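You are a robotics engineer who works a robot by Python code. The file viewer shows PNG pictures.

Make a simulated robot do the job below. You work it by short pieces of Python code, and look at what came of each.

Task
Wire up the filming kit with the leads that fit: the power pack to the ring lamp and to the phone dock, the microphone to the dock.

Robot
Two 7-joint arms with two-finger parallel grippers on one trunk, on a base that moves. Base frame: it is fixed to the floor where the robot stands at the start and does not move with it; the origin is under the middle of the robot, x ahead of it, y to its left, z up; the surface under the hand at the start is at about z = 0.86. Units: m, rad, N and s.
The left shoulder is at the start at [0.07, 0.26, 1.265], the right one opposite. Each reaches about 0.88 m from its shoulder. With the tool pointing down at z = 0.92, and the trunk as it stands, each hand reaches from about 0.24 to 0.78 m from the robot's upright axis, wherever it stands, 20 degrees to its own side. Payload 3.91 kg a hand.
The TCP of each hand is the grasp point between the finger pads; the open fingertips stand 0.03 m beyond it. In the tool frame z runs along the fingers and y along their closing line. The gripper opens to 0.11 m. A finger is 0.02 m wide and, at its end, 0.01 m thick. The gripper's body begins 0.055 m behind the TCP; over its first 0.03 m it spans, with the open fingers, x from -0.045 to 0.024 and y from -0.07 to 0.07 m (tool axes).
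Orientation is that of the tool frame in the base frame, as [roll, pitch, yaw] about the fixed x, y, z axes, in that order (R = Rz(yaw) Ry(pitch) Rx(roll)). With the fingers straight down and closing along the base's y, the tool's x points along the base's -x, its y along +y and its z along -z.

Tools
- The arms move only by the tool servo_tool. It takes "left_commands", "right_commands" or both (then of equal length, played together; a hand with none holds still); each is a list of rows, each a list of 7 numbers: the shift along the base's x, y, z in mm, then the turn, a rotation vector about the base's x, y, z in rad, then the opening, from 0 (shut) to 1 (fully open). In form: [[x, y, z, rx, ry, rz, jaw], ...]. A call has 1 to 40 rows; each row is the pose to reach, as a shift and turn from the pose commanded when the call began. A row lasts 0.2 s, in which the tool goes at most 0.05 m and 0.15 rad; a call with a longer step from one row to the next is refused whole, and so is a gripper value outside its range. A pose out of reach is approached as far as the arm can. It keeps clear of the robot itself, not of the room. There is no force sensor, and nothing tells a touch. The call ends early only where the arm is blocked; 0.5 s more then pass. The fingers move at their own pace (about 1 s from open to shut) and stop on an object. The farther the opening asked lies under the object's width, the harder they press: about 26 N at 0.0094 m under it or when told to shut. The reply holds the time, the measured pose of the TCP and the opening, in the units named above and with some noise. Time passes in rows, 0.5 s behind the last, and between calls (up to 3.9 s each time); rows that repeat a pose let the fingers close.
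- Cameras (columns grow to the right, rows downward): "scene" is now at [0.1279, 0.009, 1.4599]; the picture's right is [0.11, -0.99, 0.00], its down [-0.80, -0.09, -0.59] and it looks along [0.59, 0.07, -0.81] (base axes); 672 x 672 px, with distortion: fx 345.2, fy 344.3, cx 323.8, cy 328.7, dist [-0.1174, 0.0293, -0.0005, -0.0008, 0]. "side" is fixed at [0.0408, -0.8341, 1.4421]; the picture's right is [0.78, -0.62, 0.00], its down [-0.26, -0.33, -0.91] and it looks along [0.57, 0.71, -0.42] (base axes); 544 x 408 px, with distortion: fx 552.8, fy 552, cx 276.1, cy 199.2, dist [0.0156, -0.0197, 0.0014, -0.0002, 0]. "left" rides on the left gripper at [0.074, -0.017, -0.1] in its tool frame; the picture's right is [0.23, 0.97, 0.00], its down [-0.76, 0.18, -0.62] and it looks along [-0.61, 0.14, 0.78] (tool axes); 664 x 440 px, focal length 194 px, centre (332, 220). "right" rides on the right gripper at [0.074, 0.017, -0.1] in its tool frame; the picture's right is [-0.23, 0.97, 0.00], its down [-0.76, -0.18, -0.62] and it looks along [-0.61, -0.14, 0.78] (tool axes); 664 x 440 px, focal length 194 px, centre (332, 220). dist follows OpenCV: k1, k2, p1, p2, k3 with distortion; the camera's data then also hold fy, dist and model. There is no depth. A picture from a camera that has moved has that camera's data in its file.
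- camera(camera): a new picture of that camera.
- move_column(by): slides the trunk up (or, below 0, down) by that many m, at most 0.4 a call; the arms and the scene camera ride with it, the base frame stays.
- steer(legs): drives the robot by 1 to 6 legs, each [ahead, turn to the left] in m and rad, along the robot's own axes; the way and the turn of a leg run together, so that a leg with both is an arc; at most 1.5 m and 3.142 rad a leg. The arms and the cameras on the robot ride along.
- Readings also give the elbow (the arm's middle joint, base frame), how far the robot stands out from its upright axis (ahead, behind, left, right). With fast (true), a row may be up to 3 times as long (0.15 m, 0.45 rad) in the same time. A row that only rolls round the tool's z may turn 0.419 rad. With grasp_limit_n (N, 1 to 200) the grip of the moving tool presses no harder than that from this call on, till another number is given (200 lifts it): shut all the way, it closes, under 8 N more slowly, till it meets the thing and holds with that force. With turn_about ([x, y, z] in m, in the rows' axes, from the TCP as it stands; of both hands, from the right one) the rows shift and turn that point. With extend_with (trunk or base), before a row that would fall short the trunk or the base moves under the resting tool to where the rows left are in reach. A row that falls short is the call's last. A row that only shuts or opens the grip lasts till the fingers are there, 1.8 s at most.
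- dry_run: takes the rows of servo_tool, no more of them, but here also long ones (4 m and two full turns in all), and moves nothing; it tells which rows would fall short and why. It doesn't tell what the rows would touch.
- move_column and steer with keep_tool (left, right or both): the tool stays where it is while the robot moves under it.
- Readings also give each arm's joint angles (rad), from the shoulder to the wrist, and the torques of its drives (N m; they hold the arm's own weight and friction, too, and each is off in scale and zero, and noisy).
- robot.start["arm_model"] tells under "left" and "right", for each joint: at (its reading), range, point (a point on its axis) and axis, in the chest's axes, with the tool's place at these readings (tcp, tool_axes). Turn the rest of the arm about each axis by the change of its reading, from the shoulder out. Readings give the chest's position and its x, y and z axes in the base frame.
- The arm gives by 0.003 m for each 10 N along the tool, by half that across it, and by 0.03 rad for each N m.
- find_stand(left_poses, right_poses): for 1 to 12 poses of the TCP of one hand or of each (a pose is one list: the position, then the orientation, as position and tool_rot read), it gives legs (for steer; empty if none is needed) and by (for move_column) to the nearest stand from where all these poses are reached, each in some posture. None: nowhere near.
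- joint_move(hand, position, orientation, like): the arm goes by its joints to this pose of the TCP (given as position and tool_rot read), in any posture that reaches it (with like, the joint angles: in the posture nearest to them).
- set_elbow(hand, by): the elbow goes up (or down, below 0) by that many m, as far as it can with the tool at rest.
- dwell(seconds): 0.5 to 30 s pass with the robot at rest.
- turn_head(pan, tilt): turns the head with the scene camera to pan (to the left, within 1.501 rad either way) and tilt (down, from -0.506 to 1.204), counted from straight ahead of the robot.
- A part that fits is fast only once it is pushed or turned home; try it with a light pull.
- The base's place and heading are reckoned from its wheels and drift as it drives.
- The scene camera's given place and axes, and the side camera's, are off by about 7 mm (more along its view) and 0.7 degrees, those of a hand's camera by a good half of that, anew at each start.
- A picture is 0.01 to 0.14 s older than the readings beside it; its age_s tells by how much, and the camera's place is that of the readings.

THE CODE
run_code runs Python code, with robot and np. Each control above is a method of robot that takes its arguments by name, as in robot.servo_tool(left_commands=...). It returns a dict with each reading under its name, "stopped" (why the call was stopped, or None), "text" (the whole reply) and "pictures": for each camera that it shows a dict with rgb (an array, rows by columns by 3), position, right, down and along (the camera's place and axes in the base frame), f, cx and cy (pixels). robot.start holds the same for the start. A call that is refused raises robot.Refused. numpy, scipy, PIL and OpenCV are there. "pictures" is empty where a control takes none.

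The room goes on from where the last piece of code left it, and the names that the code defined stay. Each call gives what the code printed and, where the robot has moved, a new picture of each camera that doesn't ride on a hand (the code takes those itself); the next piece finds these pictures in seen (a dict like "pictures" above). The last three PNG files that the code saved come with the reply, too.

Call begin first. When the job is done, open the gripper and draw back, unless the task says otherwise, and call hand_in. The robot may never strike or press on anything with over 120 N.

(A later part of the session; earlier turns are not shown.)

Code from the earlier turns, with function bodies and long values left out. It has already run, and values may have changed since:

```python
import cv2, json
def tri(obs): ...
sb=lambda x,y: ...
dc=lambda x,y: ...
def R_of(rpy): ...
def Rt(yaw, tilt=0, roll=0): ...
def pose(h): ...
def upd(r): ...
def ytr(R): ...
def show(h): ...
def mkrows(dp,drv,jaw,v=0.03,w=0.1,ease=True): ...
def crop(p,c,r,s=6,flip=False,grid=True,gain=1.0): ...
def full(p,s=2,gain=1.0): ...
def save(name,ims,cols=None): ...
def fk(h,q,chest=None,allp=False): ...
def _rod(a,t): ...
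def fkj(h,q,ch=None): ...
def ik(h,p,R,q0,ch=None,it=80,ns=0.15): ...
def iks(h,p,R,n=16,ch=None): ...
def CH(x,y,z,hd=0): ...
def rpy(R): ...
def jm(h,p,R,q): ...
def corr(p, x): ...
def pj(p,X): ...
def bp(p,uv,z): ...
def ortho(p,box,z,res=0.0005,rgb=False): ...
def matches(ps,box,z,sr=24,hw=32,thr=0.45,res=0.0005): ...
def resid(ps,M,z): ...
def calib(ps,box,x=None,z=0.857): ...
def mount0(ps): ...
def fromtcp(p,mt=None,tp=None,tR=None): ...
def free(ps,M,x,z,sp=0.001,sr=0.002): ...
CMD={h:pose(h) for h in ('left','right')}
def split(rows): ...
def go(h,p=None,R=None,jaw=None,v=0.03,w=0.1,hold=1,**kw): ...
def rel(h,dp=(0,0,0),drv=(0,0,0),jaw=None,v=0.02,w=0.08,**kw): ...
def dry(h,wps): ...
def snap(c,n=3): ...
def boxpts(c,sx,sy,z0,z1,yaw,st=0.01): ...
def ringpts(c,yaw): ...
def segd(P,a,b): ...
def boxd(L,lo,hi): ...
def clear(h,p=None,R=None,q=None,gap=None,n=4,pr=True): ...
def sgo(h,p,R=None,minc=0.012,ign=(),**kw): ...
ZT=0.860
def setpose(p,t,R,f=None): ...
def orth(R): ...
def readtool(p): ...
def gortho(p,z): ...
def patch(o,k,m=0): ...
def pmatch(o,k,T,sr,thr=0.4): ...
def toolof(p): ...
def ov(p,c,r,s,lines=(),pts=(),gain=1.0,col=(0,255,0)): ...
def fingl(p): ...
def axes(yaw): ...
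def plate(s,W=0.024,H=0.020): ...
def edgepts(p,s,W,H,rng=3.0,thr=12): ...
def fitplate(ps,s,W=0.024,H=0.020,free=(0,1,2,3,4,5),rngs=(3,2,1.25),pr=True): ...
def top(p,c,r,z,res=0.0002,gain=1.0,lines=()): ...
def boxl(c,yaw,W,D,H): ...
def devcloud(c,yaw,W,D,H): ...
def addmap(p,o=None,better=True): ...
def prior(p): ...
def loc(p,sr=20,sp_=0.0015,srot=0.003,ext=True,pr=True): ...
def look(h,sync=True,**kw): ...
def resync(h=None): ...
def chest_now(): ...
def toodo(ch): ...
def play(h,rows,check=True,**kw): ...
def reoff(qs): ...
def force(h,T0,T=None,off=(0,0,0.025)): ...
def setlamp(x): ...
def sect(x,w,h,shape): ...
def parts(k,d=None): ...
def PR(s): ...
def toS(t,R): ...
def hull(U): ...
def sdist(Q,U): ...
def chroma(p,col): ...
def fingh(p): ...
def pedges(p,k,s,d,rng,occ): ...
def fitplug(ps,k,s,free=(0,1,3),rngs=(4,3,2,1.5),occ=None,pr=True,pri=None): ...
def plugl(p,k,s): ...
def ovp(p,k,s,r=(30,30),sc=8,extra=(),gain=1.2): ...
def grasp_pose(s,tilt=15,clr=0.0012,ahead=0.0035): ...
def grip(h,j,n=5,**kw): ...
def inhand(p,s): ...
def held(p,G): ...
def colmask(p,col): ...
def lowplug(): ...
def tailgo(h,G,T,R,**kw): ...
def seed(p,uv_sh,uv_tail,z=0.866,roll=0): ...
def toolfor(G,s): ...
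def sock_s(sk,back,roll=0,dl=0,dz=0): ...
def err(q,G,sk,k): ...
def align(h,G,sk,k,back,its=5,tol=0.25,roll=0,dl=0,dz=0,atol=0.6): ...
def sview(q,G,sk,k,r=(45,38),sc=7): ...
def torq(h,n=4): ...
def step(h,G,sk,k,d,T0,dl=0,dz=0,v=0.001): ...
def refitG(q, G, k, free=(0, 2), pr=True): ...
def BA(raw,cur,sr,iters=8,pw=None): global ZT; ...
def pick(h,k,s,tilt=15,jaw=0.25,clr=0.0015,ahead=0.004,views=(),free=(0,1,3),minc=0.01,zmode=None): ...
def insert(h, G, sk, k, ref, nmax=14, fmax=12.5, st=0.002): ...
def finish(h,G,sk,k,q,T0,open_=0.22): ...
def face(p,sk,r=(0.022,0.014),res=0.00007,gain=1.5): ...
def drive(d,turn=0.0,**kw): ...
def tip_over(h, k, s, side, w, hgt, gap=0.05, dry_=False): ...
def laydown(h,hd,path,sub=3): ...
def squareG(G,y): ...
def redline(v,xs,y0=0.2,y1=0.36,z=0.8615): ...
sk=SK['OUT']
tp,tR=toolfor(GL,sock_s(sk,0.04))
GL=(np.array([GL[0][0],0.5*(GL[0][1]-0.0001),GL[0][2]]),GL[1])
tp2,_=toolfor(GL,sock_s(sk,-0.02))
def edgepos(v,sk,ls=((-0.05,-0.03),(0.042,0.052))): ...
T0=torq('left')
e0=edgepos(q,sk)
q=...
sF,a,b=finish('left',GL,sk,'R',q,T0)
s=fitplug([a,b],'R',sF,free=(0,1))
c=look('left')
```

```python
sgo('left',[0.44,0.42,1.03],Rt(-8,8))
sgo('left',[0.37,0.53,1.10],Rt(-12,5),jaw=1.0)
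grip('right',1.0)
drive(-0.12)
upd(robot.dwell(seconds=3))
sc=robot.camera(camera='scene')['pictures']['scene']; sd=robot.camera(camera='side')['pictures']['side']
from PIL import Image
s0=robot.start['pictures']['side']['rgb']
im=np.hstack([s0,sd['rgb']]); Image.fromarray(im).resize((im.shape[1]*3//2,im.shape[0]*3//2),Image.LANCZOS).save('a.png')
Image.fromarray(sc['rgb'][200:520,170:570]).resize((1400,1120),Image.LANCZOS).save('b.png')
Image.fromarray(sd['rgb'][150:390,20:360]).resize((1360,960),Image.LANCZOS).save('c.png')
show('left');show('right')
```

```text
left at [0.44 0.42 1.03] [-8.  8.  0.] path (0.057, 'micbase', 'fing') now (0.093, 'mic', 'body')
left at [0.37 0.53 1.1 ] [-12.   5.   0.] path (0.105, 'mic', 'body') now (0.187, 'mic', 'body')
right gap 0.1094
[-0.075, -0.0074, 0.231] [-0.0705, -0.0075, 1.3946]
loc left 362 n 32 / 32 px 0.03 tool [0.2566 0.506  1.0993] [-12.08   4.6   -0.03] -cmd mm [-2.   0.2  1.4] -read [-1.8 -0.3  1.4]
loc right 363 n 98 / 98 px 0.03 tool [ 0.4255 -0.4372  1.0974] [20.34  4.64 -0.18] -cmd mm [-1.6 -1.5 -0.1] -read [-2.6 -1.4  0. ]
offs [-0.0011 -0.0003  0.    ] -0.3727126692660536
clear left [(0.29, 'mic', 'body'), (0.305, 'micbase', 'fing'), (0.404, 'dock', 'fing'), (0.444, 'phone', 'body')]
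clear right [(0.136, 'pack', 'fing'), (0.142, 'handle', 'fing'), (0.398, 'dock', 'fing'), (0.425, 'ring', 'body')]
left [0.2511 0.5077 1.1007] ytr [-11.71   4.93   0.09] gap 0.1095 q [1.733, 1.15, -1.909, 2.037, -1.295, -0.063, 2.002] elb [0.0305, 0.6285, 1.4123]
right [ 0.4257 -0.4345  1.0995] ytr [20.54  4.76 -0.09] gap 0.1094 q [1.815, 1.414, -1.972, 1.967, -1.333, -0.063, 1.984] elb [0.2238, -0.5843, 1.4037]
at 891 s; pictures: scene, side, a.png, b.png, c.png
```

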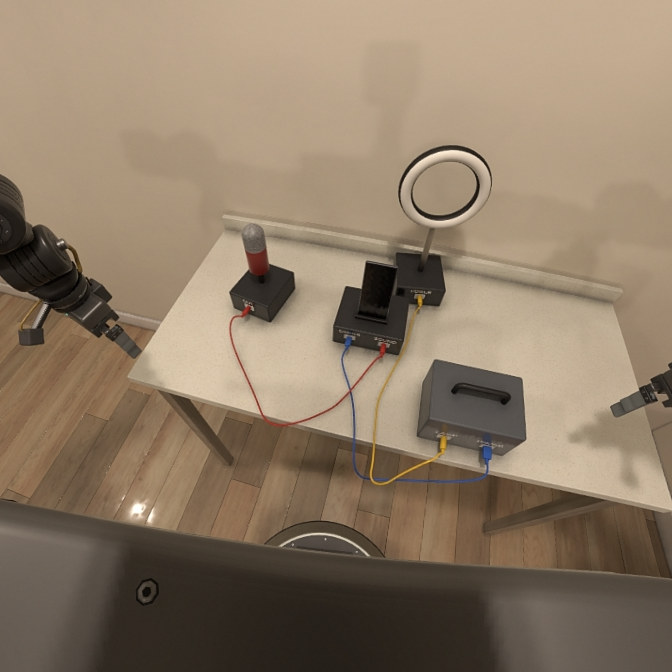

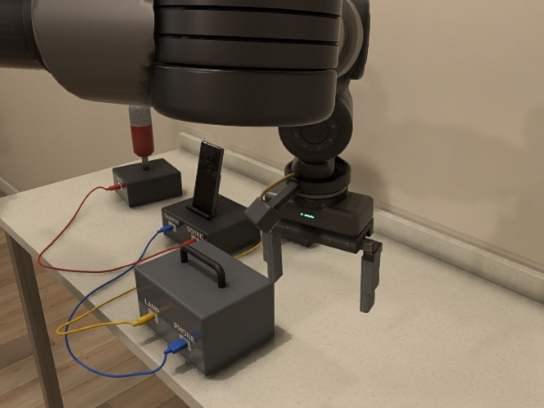

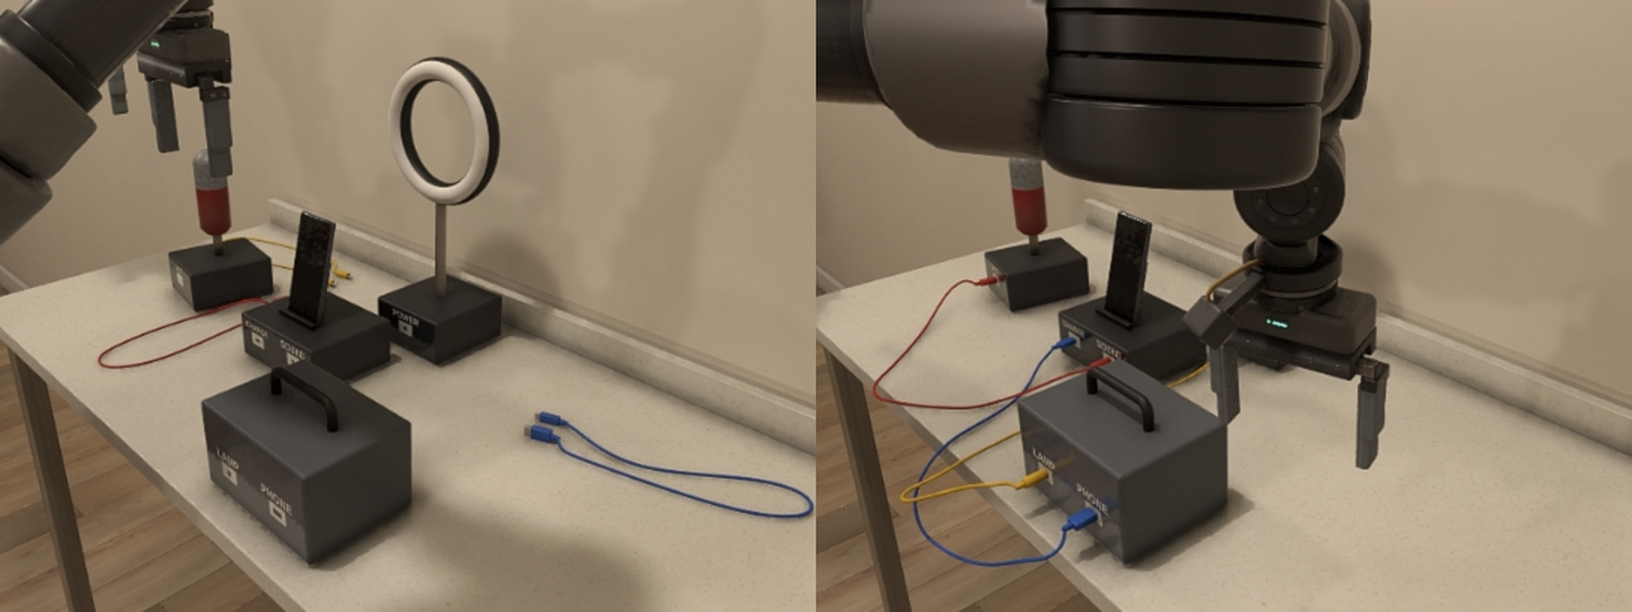

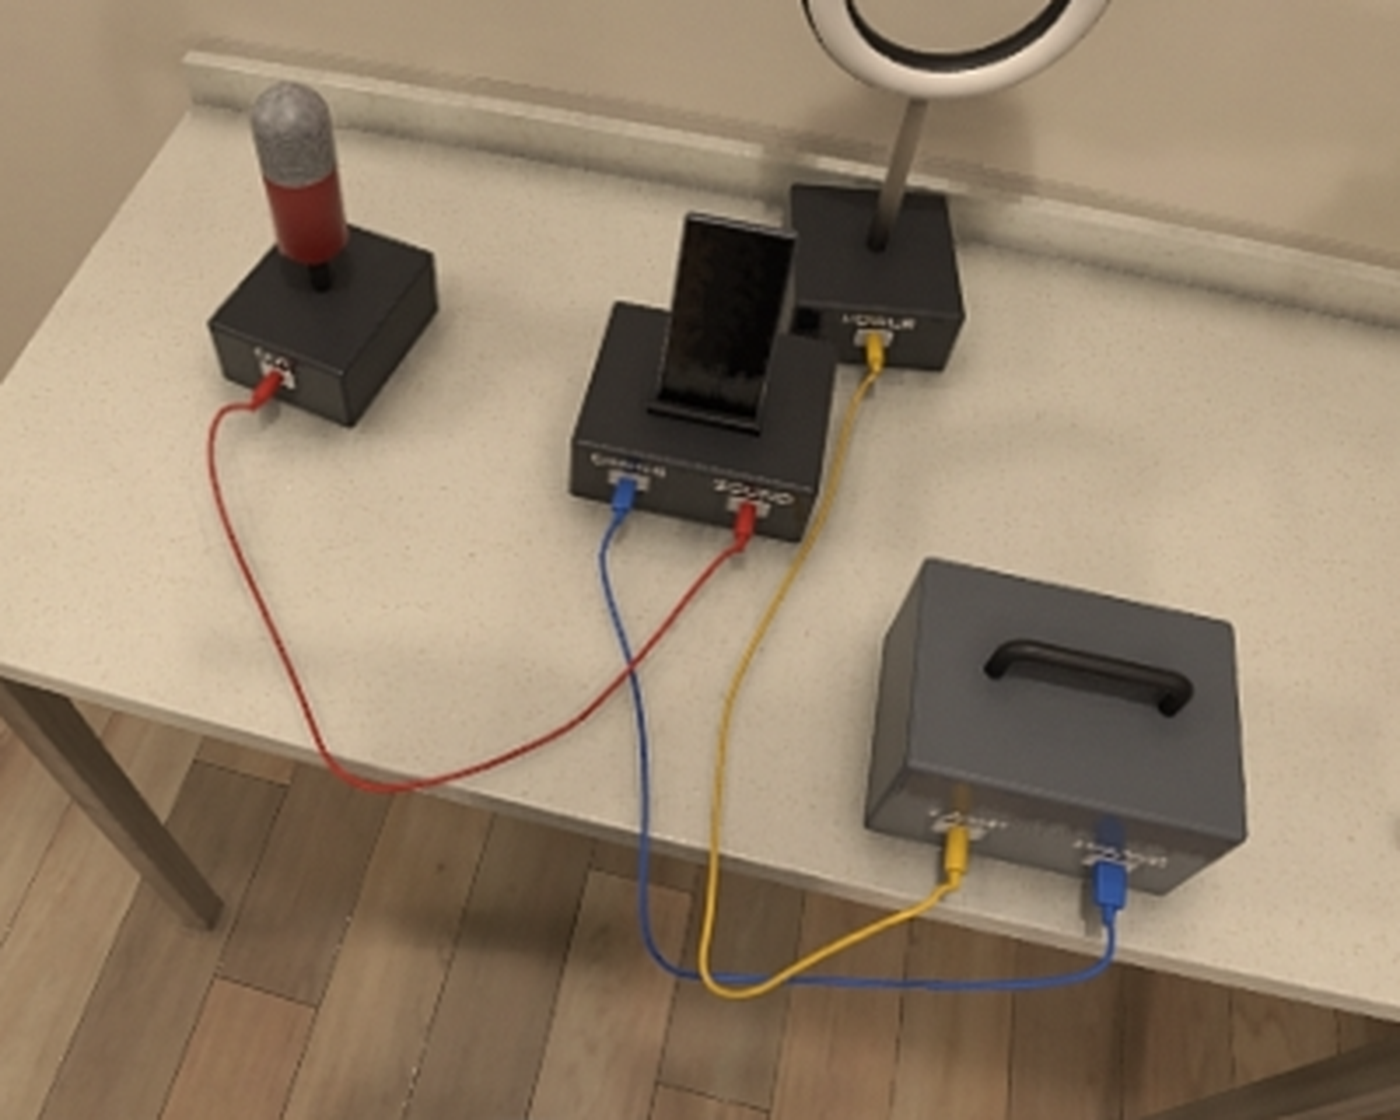

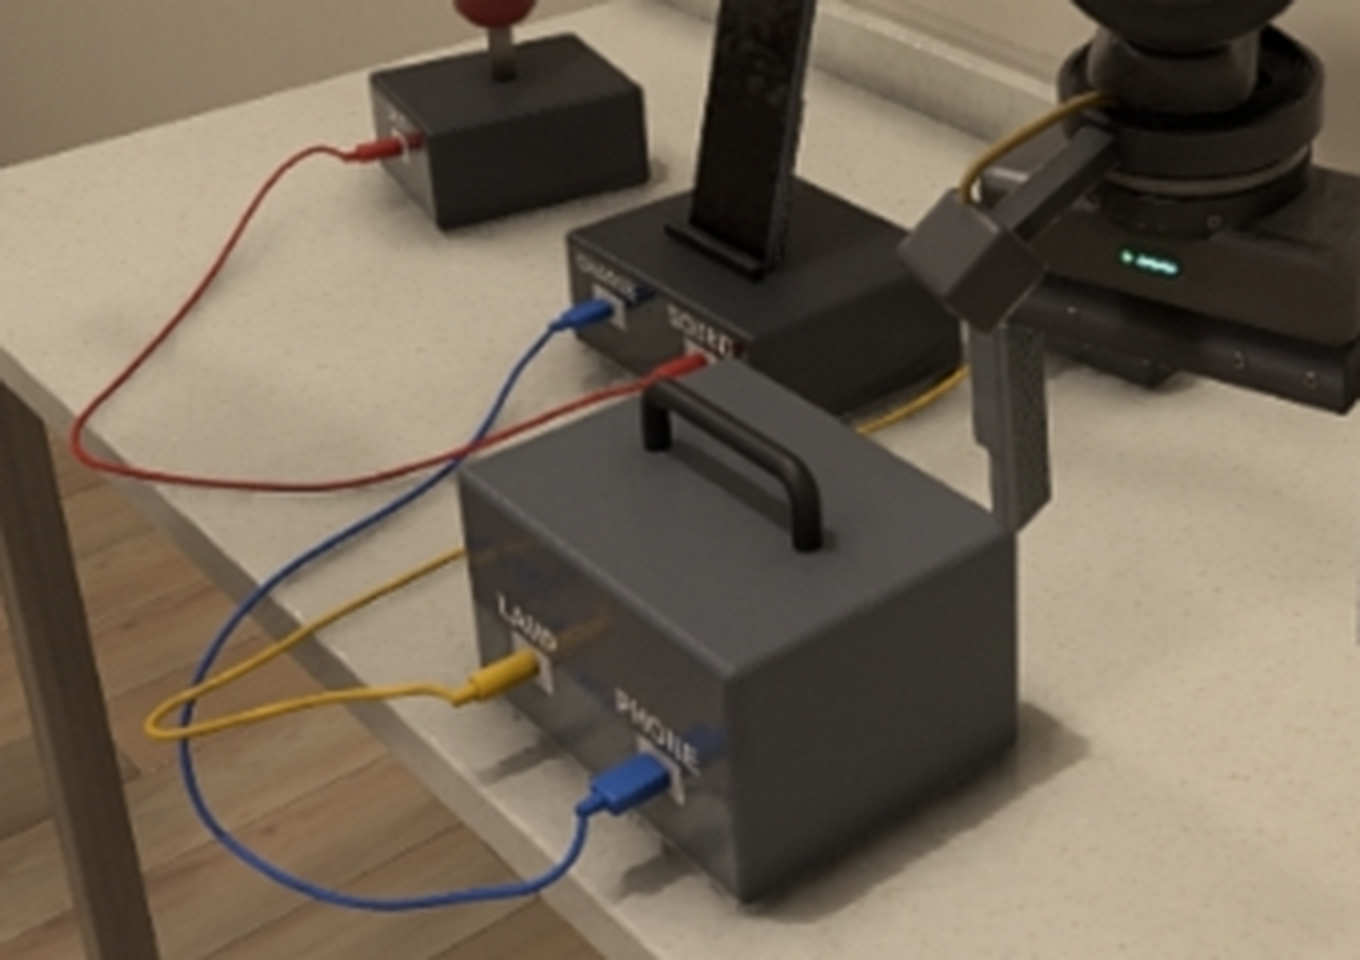

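Request:
hand_in()

```text
Handed in.
```

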